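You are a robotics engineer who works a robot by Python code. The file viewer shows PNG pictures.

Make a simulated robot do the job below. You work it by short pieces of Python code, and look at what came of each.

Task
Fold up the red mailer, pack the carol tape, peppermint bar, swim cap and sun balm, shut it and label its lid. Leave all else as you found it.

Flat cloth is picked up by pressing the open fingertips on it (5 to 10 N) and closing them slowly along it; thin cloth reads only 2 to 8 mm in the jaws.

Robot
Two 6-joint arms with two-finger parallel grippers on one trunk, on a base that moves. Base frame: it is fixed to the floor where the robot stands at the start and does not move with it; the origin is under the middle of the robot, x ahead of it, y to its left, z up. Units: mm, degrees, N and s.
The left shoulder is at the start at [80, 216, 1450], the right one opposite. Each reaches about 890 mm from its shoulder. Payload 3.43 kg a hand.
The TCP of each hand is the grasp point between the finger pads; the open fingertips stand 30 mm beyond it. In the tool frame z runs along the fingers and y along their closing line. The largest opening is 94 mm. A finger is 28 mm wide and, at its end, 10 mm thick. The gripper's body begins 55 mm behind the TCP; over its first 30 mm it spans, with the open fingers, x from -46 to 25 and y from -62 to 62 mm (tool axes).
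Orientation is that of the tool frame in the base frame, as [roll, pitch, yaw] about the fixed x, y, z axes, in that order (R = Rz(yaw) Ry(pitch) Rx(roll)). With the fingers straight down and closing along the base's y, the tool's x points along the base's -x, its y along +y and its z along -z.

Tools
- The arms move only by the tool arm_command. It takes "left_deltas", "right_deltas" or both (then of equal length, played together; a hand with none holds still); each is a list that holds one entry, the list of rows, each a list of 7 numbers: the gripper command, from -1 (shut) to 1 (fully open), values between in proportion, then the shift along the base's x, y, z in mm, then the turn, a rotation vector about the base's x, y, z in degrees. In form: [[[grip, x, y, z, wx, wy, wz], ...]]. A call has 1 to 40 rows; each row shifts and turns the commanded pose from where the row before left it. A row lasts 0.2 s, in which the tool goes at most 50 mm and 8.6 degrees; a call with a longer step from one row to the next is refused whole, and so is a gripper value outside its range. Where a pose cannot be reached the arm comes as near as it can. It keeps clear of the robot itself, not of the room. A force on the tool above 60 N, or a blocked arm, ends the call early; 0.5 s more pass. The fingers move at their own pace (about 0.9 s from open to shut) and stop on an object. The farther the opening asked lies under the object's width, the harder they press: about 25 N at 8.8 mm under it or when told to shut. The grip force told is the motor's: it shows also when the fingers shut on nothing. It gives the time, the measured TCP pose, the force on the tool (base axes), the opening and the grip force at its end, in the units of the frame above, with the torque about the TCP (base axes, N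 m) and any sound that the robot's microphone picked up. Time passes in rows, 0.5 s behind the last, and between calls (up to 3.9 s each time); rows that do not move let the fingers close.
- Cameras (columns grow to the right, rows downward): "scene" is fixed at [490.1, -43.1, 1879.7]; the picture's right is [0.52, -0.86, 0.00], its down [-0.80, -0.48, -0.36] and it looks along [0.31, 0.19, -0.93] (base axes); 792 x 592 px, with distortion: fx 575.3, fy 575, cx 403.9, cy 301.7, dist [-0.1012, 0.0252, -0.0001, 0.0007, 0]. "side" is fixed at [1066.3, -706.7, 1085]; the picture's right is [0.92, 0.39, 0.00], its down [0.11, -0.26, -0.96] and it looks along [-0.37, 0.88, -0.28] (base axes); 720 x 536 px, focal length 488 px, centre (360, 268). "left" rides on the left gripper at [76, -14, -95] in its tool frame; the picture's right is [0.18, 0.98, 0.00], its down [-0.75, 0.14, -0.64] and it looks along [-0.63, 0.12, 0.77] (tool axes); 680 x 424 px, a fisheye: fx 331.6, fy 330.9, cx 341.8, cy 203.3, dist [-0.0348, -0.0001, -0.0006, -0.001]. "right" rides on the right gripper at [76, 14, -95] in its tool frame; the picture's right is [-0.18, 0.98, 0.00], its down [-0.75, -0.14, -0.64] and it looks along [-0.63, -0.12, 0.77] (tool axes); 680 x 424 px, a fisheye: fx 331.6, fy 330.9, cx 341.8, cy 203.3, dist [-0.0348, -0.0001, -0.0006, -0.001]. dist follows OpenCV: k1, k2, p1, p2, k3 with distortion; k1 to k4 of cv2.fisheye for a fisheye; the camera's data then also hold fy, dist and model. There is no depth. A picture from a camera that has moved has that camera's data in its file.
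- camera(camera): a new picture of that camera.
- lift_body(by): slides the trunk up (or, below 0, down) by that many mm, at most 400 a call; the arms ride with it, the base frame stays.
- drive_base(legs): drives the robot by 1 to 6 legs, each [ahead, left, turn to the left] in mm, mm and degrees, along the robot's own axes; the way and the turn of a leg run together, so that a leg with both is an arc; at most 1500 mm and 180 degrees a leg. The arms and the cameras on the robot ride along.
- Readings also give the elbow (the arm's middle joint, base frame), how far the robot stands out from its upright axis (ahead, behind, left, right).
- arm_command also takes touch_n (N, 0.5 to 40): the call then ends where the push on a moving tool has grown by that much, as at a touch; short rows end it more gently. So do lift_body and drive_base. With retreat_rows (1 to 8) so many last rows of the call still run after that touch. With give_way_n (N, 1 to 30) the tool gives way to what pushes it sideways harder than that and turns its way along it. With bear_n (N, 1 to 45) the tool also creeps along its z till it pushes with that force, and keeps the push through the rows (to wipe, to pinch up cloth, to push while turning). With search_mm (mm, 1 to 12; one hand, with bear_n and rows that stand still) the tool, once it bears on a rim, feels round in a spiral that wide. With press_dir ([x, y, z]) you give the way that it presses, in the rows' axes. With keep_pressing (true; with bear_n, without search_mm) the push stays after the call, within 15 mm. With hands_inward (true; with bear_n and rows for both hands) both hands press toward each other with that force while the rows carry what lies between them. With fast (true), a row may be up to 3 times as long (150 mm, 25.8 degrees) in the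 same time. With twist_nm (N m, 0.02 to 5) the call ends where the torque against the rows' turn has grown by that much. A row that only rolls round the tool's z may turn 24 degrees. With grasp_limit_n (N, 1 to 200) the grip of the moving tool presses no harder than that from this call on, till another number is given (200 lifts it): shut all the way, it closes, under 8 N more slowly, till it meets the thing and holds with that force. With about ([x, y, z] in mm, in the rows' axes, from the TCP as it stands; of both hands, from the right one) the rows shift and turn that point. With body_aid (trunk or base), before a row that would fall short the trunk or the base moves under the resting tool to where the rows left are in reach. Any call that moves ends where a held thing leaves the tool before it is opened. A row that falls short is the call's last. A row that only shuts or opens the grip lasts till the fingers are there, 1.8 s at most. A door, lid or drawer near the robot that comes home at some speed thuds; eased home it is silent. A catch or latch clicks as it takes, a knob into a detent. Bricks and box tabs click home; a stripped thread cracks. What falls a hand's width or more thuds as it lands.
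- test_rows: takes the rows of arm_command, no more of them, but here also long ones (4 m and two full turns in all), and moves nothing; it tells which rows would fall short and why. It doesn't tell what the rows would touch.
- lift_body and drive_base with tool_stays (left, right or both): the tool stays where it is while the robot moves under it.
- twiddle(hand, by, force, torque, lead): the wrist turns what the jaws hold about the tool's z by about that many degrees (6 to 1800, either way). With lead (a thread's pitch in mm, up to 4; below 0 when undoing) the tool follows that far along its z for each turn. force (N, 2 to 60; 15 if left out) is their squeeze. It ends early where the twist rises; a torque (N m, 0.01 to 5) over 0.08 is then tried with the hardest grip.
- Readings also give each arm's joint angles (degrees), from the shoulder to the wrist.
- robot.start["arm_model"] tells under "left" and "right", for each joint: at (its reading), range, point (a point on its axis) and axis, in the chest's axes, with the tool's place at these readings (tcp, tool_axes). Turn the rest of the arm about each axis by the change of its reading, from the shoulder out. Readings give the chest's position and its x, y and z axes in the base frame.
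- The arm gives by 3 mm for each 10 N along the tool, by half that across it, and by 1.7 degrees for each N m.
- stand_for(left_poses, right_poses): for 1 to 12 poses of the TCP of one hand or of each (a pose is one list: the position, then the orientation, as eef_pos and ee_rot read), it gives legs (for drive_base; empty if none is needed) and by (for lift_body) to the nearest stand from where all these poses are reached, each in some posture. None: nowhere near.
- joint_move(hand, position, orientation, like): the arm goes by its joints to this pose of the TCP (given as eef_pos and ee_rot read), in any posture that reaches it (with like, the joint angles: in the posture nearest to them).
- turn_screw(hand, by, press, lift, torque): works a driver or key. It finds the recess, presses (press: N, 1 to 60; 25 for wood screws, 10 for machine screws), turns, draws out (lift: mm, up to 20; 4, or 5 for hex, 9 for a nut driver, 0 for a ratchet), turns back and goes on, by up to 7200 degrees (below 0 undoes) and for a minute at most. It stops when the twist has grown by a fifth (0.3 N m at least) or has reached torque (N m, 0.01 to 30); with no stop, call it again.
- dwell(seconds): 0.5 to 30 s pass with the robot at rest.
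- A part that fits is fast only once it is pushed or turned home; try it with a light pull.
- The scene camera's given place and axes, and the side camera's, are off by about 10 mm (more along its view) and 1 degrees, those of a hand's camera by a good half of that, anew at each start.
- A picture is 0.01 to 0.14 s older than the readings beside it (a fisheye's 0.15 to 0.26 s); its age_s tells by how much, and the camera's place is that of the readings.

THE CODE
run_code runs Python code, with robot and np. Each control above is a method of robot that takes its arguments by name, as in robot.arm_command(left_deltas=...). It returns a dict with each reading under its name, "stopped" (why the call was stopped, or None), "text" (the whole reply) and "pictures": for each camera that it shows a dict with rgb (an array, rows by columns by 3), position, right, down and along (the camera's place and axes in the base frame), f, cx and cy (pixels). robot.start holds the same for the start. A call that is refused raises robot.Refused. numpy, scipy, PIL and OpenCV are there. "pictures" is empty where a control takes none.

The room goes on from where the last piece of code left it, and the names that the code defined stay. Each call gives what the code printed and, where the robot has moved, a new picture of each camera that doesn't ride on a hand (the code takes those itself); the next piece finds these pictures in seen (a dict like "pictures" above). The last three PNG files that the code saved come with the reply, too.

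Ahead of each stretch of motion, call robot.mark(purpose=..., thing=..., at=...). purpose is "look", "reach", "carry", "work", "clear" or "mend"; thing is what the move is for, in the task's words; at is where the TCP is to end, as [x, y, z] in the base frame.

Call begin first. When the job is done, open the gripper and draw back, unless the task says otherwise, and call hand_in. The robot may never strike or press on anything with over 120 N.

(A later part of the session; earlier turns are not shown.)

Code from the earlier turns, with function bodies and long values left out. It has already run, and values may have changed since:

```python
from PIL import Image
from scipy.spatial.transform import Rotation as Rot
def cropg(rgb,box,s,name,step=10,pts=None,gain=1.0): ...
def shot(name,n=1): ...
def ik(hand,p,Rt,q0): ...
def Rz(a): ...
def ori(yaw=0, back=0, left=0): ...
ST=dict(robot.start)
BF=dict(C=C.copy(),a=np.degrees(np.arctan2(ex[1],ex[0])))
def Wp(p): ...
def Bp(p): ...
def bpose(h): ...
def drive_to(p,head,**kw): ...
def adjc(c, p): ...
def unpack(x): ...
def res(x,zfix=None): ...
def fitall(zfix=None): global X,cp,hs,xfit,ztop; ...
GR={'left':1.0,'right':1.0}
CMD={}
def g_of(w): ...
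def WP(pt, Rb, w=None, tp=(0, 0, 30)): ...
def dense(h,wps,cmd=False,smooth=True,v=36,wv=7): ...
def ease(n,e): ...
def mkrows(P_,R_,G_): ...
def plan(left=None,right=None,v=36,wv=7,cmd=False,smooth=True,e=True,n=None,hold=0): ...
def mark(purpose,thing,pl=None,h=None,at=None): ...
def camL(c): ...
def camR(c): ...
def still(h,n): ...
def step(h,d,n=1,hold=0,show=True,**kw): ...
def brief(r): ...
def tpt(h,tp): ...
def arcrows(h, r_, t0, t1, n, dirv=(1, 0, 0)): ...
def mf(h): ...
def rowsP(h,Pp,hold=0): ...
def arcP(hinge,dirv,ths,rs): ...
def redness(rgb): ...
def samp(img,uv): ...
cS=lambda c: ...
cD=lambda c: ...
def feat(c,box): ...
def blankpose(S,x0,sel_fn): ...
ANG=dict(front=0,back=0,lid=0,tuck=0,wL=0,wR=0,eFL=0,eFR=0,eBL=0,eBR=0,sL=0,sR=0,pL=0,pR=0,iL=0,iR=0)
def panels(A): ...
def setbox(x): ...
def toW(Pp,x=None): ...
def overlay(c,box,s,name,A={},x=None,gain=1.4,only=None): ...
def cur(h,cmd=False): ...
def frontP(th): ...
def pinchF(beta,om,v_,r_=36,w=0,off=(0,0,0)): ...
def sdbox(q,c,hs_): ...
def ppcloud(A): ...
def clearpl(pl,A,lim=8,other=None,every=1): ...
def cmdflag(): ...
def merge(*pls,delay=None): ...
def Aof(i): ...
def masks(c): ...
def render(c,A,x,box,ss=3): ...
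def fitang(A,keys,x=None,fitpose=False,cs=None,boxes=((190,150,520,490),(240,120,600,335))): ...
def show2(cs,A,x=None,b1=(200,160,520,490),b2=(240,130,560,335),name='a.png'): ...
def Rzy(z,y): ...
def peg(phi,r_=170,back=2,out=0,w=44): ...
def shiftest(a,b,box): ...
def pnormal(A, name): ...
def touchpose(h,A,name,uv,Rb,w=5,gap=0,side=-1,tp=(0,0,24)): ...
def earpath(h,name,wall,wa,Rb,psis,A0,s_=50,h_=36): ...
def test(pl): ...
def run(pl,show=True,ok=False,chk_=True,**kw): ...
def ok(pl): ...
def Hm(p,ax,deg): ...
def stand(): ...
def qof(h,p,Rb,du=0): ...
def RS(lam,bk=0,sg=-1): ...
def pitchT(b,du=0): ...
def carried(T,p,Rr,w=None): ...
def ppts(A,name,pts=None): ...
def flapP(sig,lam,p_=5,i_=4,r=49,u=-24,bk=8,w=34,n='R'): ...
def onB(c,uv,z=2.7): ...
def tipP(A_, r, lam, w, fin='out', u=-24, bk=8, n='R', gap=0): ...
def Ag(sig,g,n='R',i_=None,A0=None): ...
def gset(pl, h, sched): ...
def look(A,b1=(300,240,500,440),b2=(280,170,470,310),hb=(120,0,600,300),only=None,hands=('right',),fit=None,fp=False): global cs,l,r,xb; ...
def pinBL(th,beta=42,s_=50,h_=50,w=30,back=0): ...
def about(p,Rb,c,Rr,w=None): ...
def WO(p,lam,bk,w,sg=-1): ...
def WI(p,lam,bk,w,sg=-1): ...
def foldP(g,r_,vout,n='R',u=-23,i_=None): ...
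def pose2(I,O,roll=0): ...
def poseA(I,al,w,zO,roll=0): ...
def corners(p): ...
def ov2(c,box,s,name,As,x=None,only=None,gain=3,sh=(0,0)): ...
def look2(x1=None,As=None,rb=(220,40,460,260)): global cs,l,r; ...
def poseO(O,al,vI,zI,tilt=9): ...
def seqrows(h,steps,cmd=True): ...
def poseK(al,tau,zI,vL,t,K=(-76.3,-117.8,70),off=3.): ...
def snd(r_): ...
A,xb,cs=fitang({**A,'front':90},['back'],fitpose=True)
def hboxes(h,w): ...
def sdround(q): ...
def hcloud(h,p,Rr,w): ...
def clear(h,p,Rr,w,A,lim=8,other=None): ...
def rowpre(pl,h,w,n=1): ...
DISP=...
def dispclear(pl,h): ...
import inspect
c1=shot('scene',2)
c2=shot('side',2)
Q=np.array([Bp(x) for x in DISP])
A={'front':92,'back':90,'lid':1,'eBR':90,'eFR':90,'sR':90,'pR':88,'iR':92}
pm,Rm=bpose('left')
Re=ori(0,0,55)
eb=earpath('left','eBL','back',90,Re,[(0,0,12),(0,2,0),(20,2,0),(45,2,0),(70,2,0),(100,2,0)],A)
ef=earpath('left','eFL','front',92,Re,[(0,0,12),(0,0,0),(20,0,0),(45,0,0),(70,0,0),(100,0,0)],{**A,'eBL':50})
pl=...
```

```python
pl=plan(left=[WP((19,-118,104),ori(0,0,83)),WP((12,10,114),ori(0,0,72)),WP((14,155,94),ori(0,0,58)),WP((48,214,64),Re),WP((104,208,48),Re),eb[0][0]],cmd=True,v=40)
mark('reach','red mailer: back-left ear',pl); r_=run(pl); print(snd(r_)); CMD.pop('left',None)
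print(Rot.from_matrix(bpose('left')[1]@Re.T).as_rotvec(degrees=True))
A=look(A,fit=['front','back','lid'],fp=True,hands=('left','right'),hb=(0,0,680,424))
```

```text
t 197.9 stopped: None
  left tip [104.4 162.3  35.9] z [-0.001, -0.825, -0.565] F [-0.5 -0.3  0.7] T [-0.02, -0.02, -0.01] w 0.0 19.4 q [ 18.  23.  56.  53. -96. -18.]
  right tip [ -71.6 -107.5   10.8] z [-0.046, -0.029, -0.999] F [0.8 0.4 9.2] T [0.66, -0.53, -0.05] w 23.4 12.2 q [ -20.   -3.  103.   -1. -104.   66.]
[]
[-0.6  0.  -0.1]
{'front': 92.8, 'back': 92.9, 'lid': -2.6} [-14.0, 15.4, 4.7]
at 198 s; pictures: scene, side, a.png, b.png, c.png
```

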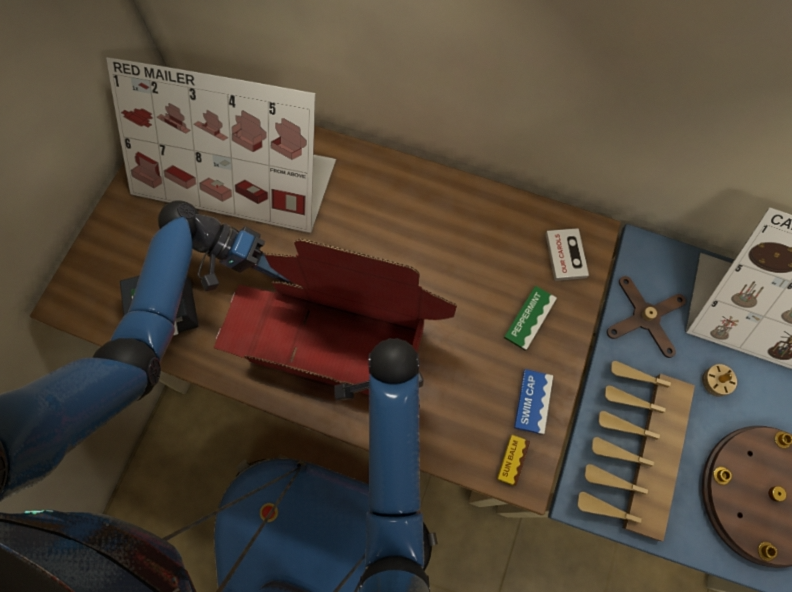

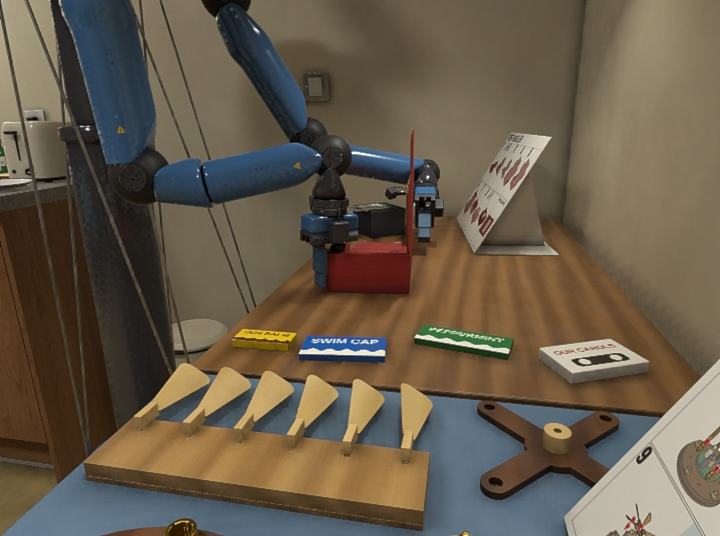

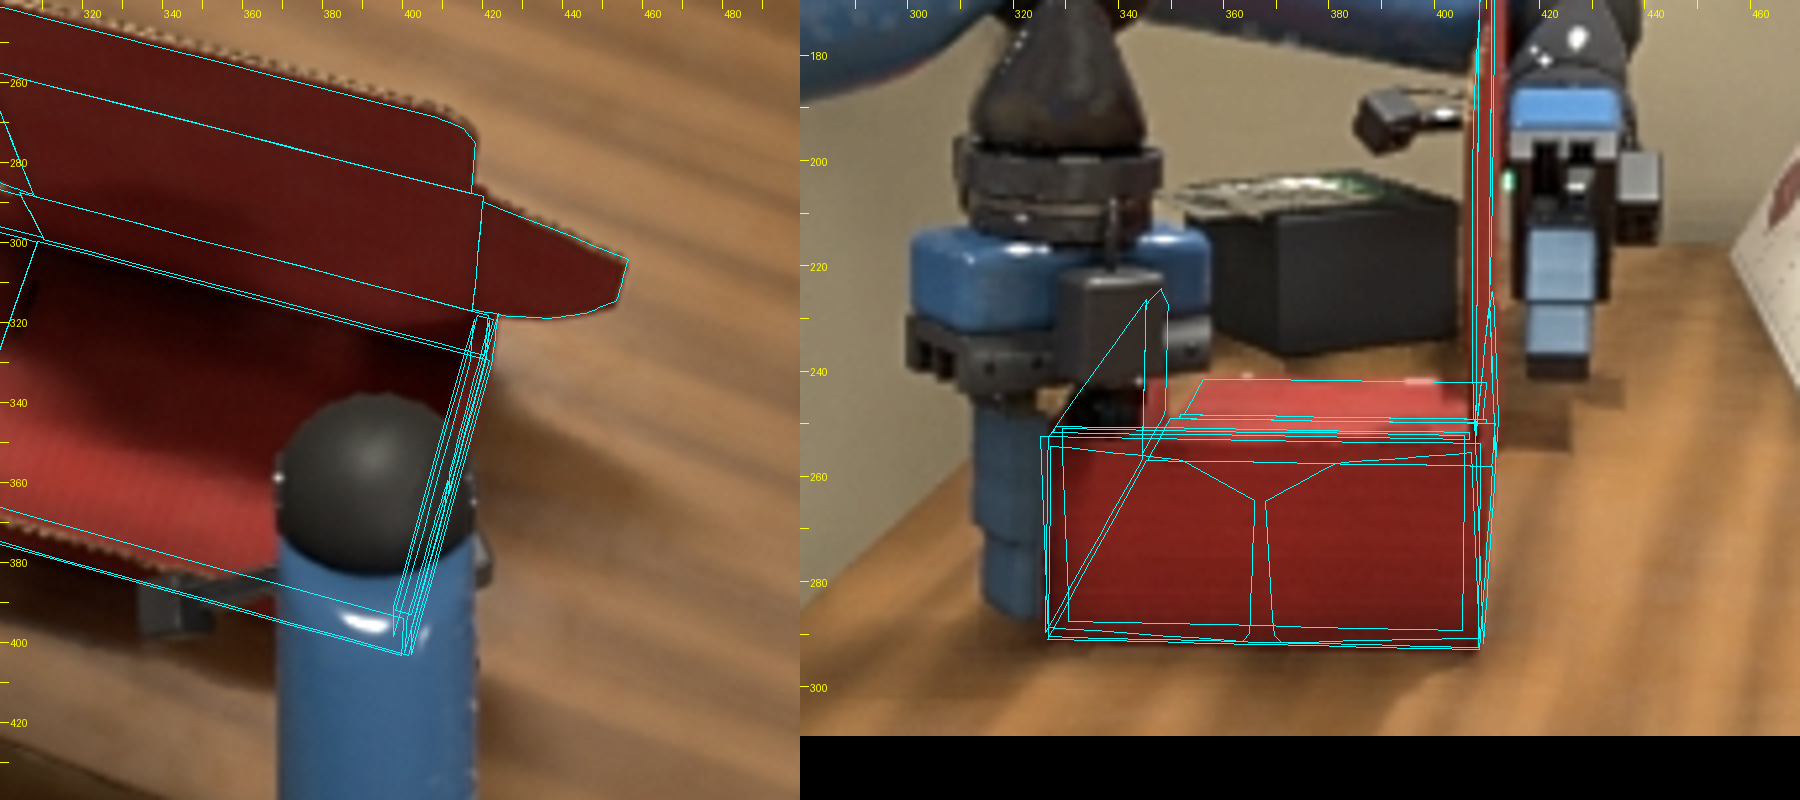

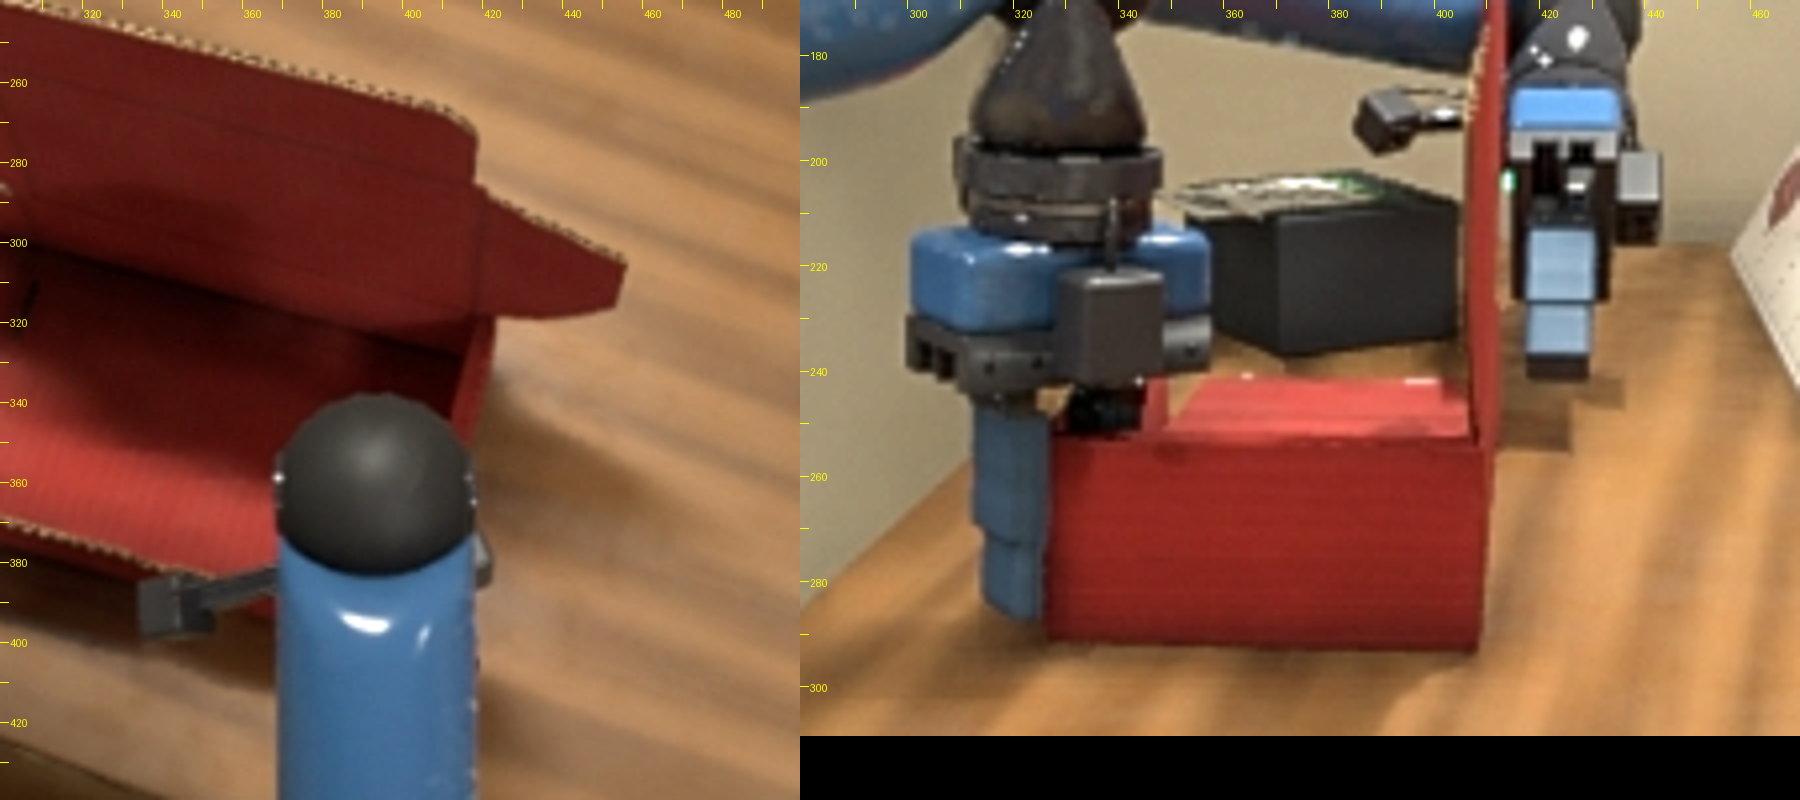

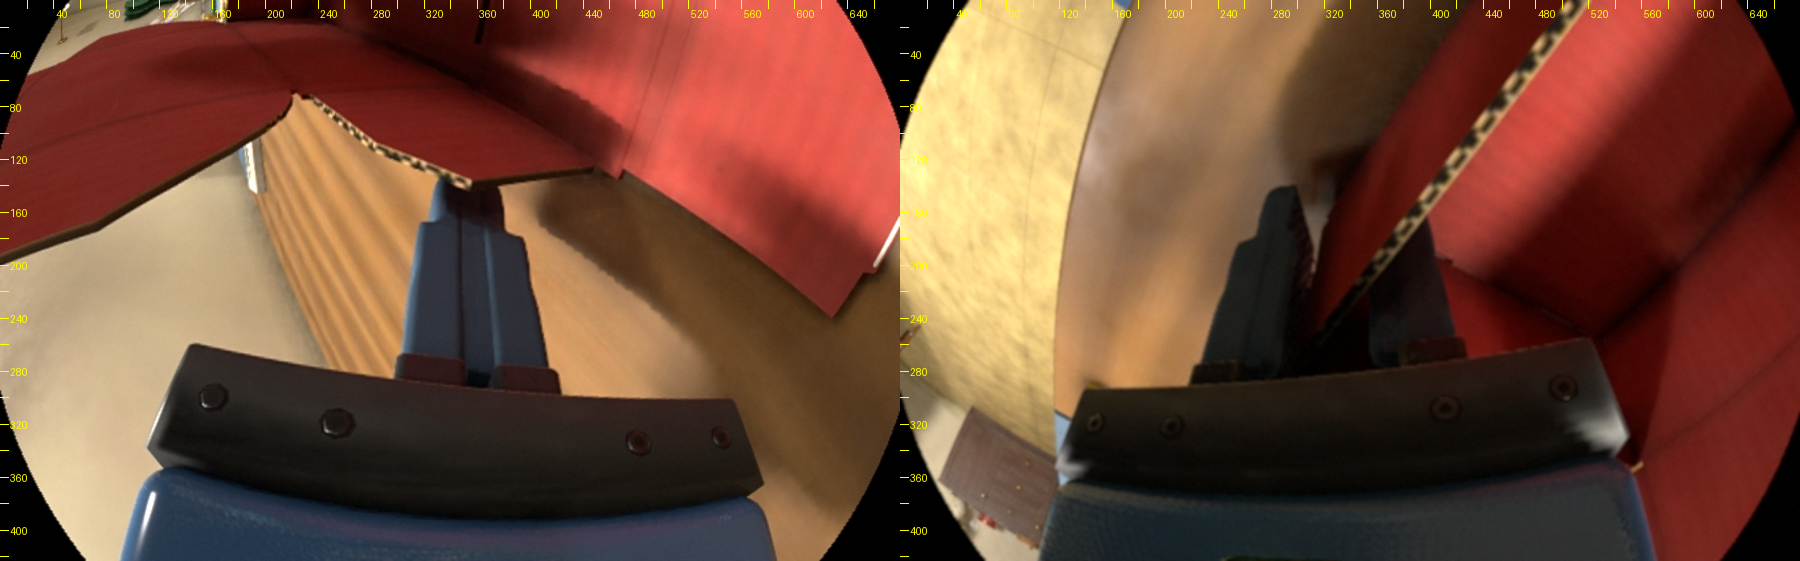

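```python
setbox(xb); A={'front':90,'back':91,'lid':0,'eBR':90,'eFR':90,'sR':90,'pR':88,'iR':92}
eb=earpath('left','eBL','back',91,Re,[(0,1,0),(22,1,0),(48,1,0),(75,1,0),(108,1,0)],A,s_=54)
ef=earpath('left','eFL','front',90,Re,[(0,0,12),(0,0,0),(22,1,0),(48,1,0),(75,1,0),(108,1,0)],{**A,'eBL':54},s_=54)
for p,A_ in eb+ef: print((p[0]+30*p[1][:,2]).round(0),end=' ')
pl=plan(left=[p for p,_ in eb],v=16,hold=1)
pl['rows']['right']=[[g_of(16),0,0,0,0,0,0]]*len(pl['rows']['left'])
print(len(pl['rows']['left']),ok(pl))
mark('work','red mailer: fold the back-left ear in',pl,'left'); r_=run(pl); GR['right']=g_of(16)
A=look({**A,'eBL':108},b1=(200,220,440,420),hands=('left',),hb=(100,0,600,300))
```

```text
[ 92. 165.  37.] [ 72. 168.  37.] [ 47. 160.  36.] [ 27. 140.  35.] [ 19. 110.  35.] [-105.  165.   37.] [-93. 165.  37.] [-73. 168.  37.] [-49. 161.  36.] [-28. 141.  36.] [-19. 111.  36.] 10 True
t 199.9 stopped: None
  left tip [ 18.5 111.3  34.8] z [0.005, -0.818, -0.575] F [1.9 0.9 0.5] T [0.07, -0.05, 0.02] w 0.0 19.5 q [ 14.   4.  81.  54. -95.  -9.]
  right tip [ -74.8 -106.6   10.8] z [-0.044, -0.029, -0.999] F [ 0.7 -1.1  8.9] T [0.79, -0.75, -0.04] w 23.3 19.1 q [ -20.   -3.  103.   -1. -104.   66.]
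at 200 s; pictures: scene, side, a.png, b.png, c.png
```

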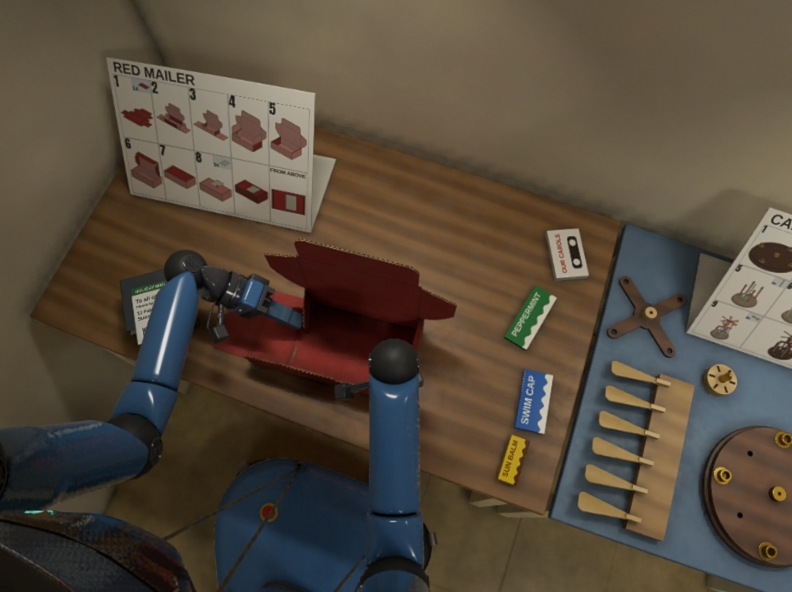

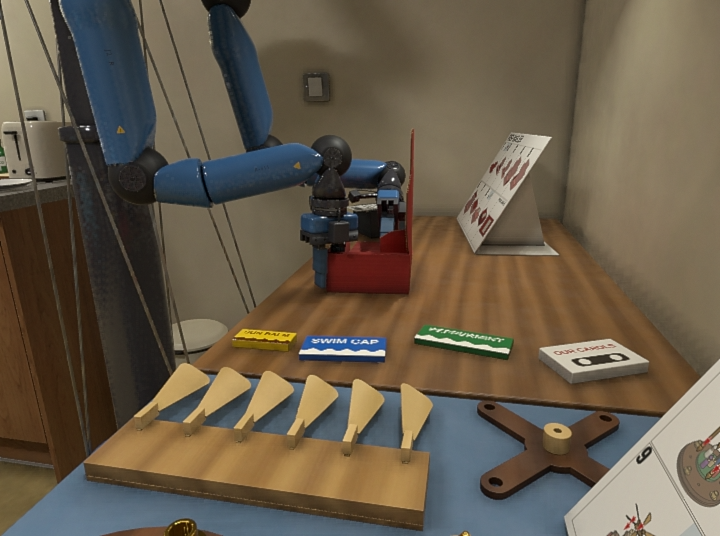

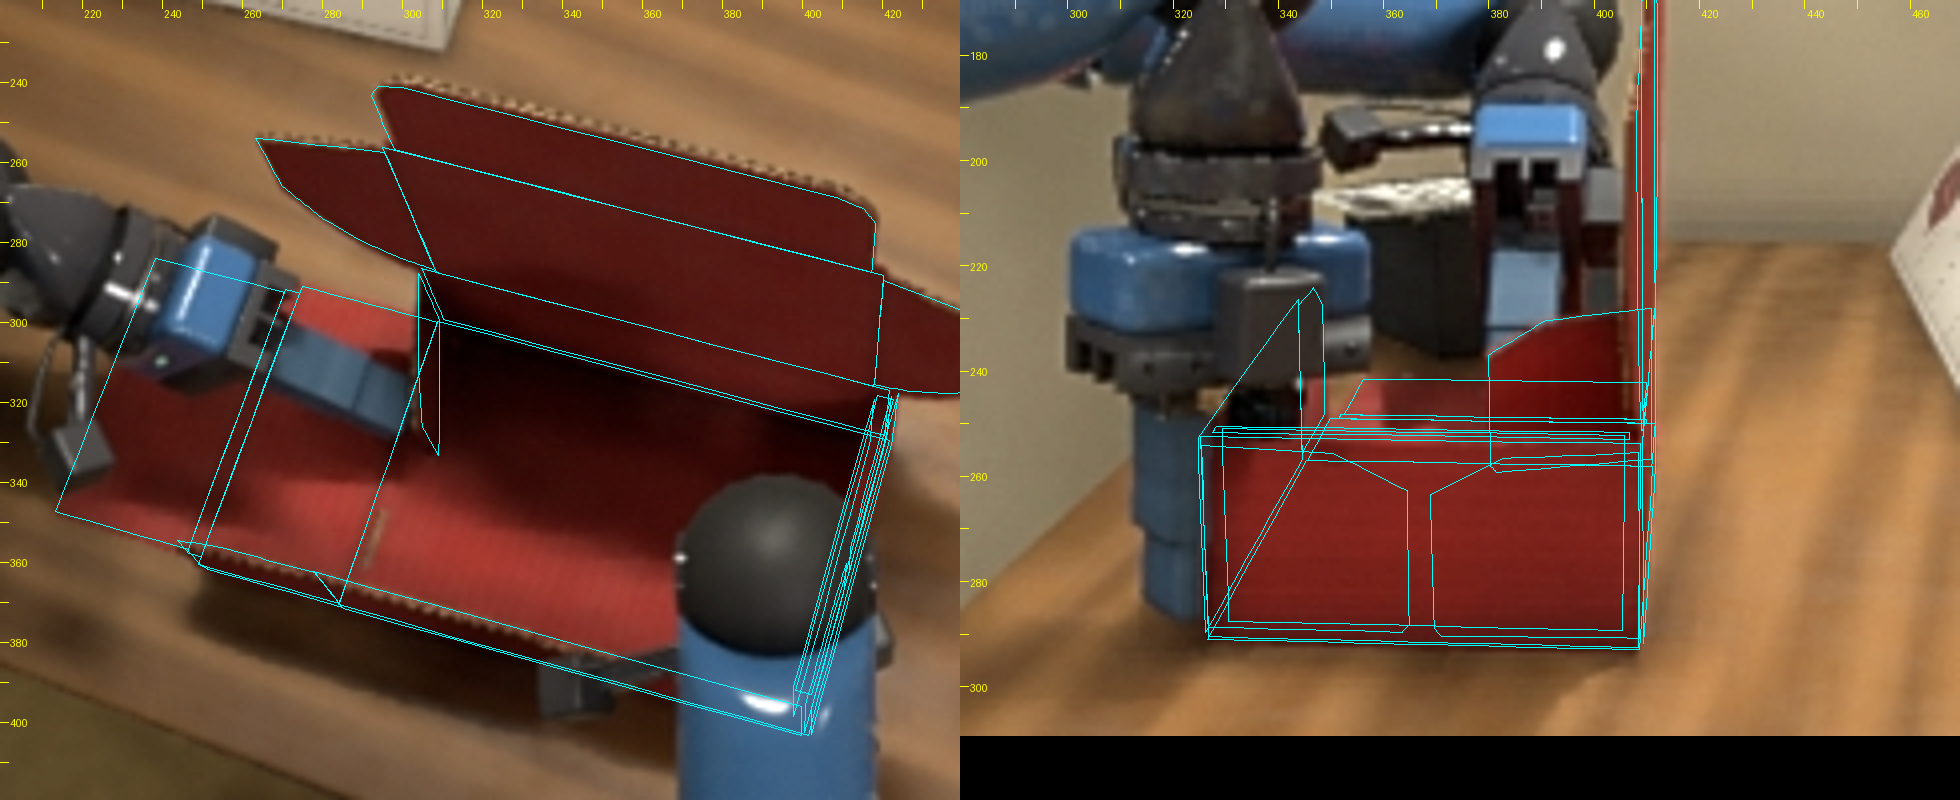

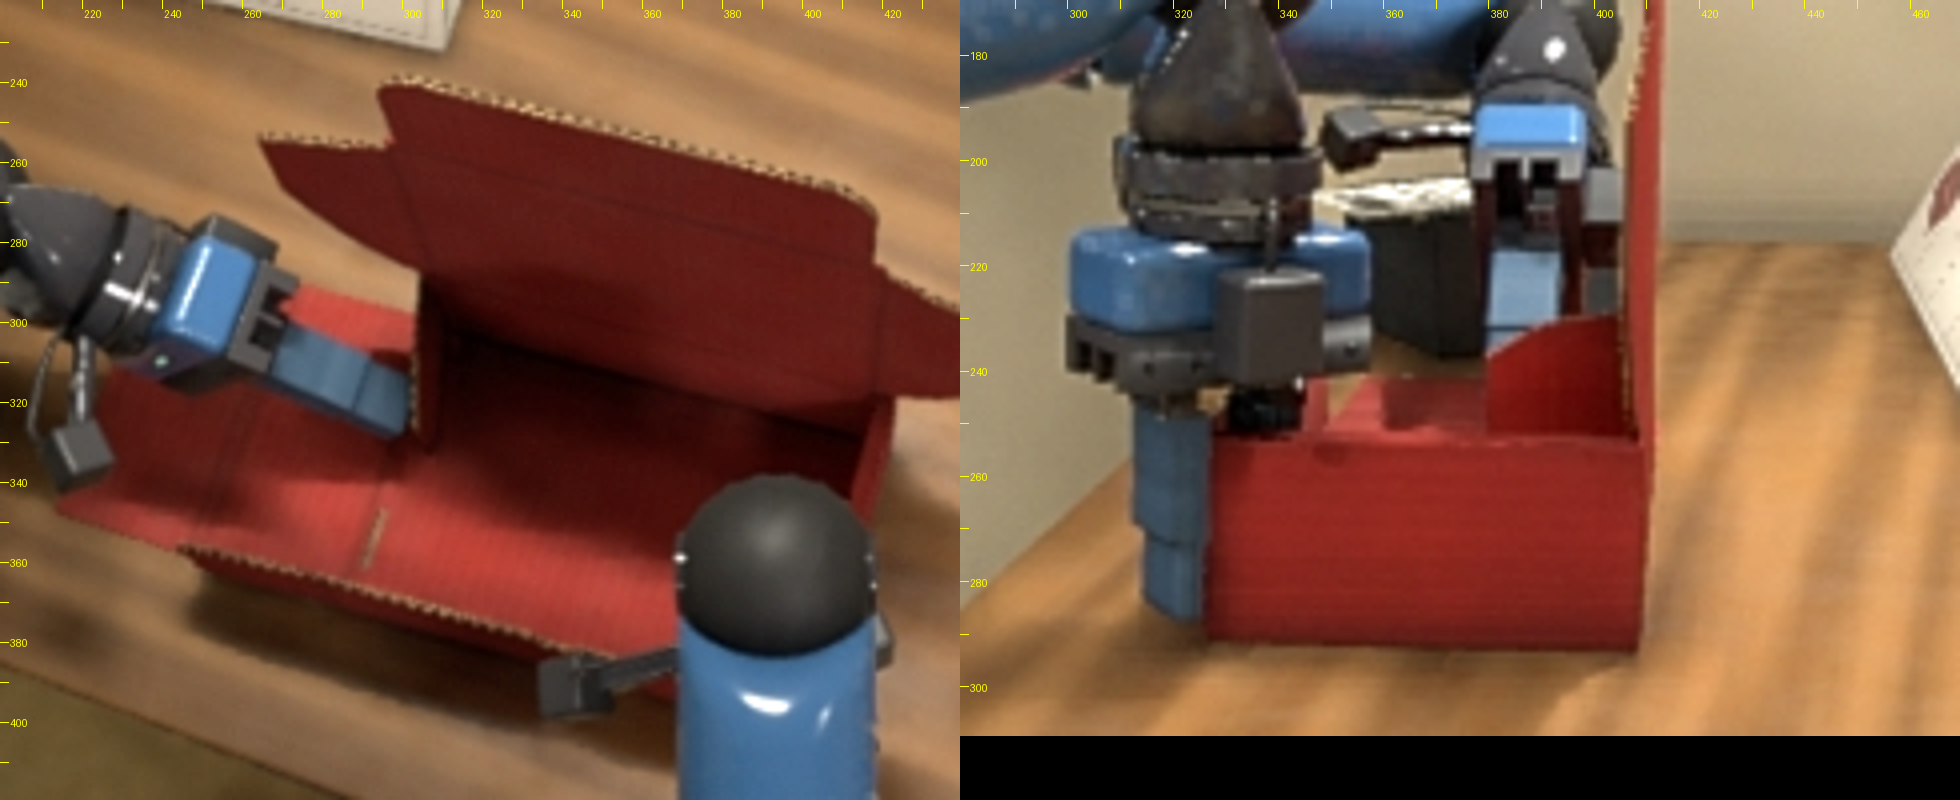

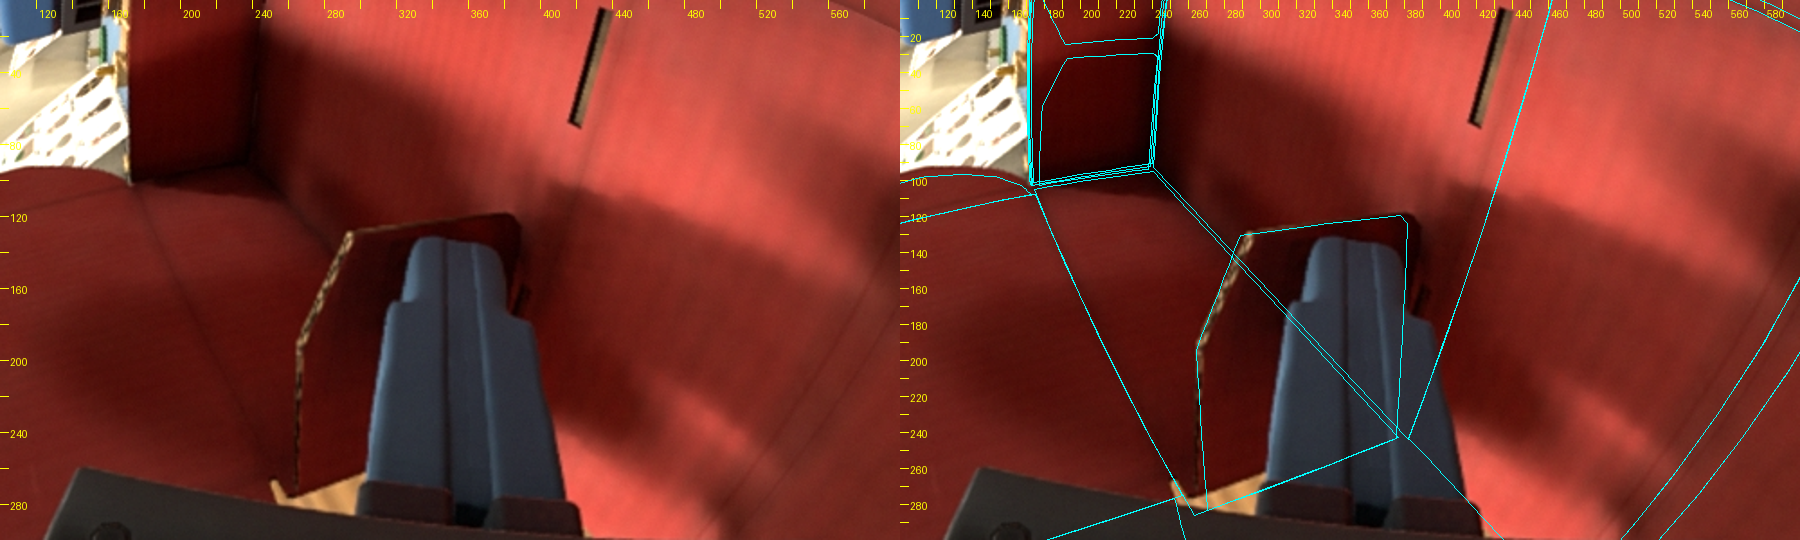

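```python
A['eBL']=54
pl=plan(left=[WP((8,160,42),Re),WP((-38,203,62),ori(0,0,50)),WP((-102,203,58),ori(0,0,50)),ef[0][0]],cmd=True,v=36)
print(len(pl['rows']['left']),ok(pl)); clearpl(pl,A,10); print(dispclear(pl,'left'))
```

```text
8 True
left 0 [ 19. 110.  35.] [(-10, 'fing+', 'eBL')]
left 1 [ 17. 127.  36.] [(-9, 'fing+', 'eBL')]
left 2 [  8. 159.  42.] [(-5, 'tip-', 'eBL')]
[79. 66. 36. 25. 27. 25. 22. 21. 24.]
at 200 s; pictures: scene, side
```

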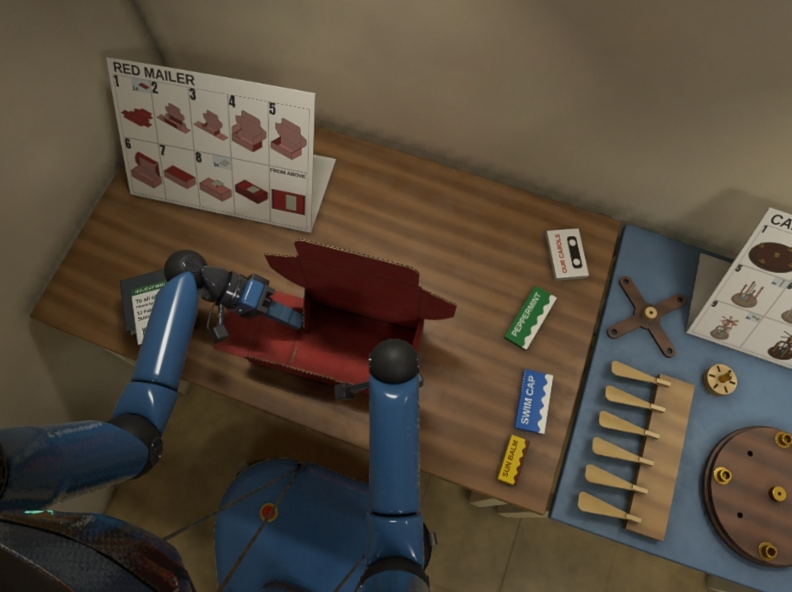

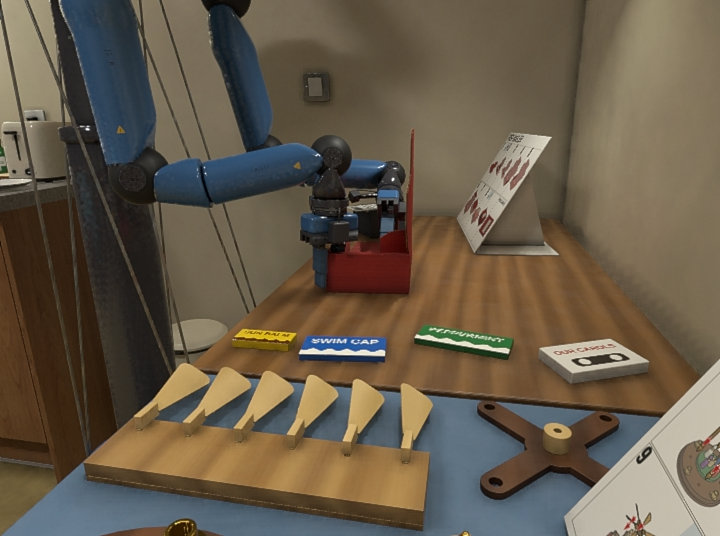

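```python
Rf=ori(0,0,47)
ef=earpath('left','eFL','front',90,Rf,[(0,0,12),(0,0,0),(22,1,0),(48,1,0),(75,1,0),(108,1,0)],A,s_=54)
pl=plan(left=[WP((8,160,42),ori(0,0,53)),WP((-38,203,60),ori(0,0,48)),WP((-104,203,54),Rf),ef[0][0]],cmd=True,v=36)
print(dispclear(pl,'left')); mark('reach','red mailer: front-left ear',pl); r_=run(pl,show=False)
pl=plan(left=[p for p,_ in ef[1:]],v=16,hold=1,cmd=True)
for p,A_ in ef: print(clear('left',p[0],p[1],5,A_,10))
mark('work','red mailer: fold the front-left ear in',pl); r_=run(pl)
A=look({**A,'eFL':108},b1=(200,220,440,420),hands=('left',),hb=(100,0,600,300),fit=['eBL','front','back'],fp=True)
```

```text
[79. 67. 39. 28. 28. 27. 26. 34. 39.]
[]
[(0, 'fing-', 'eFL')]
[(0, 'tip-', 'eFL')]
[(0, 'tip-', 'eFL')]
[(0, 'tip-', 'eFL')]
[(0, 'tip-', 'eFL')]
t 204.6 stopped: None
  left tip [-20.5 111.4  34.6] z [0.001, -0.731, -0.682] F [-0.3  1.3 -1.2] T [-0.01, 0.02, 0.0] w 0.0 19.3 q [ 12.  -2.  94.  47. -96.  -4.]
  right tip [ -74.9 -106.4   10.7] z [-0.044, -0.029, -0.999] F [0.2 0.  9.2] T [0.78, -0.84, -0.04] w 23.1 19.1 q [ -20.   -3.  104.   -1. -104.   66.]
{'eBL': 52.2, 'front': 91.4, 'back': 90.8} [-14.9, 14.5, 4.6]
at 205 s; pictures: scene, side, a.png, b.png, c.png
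```

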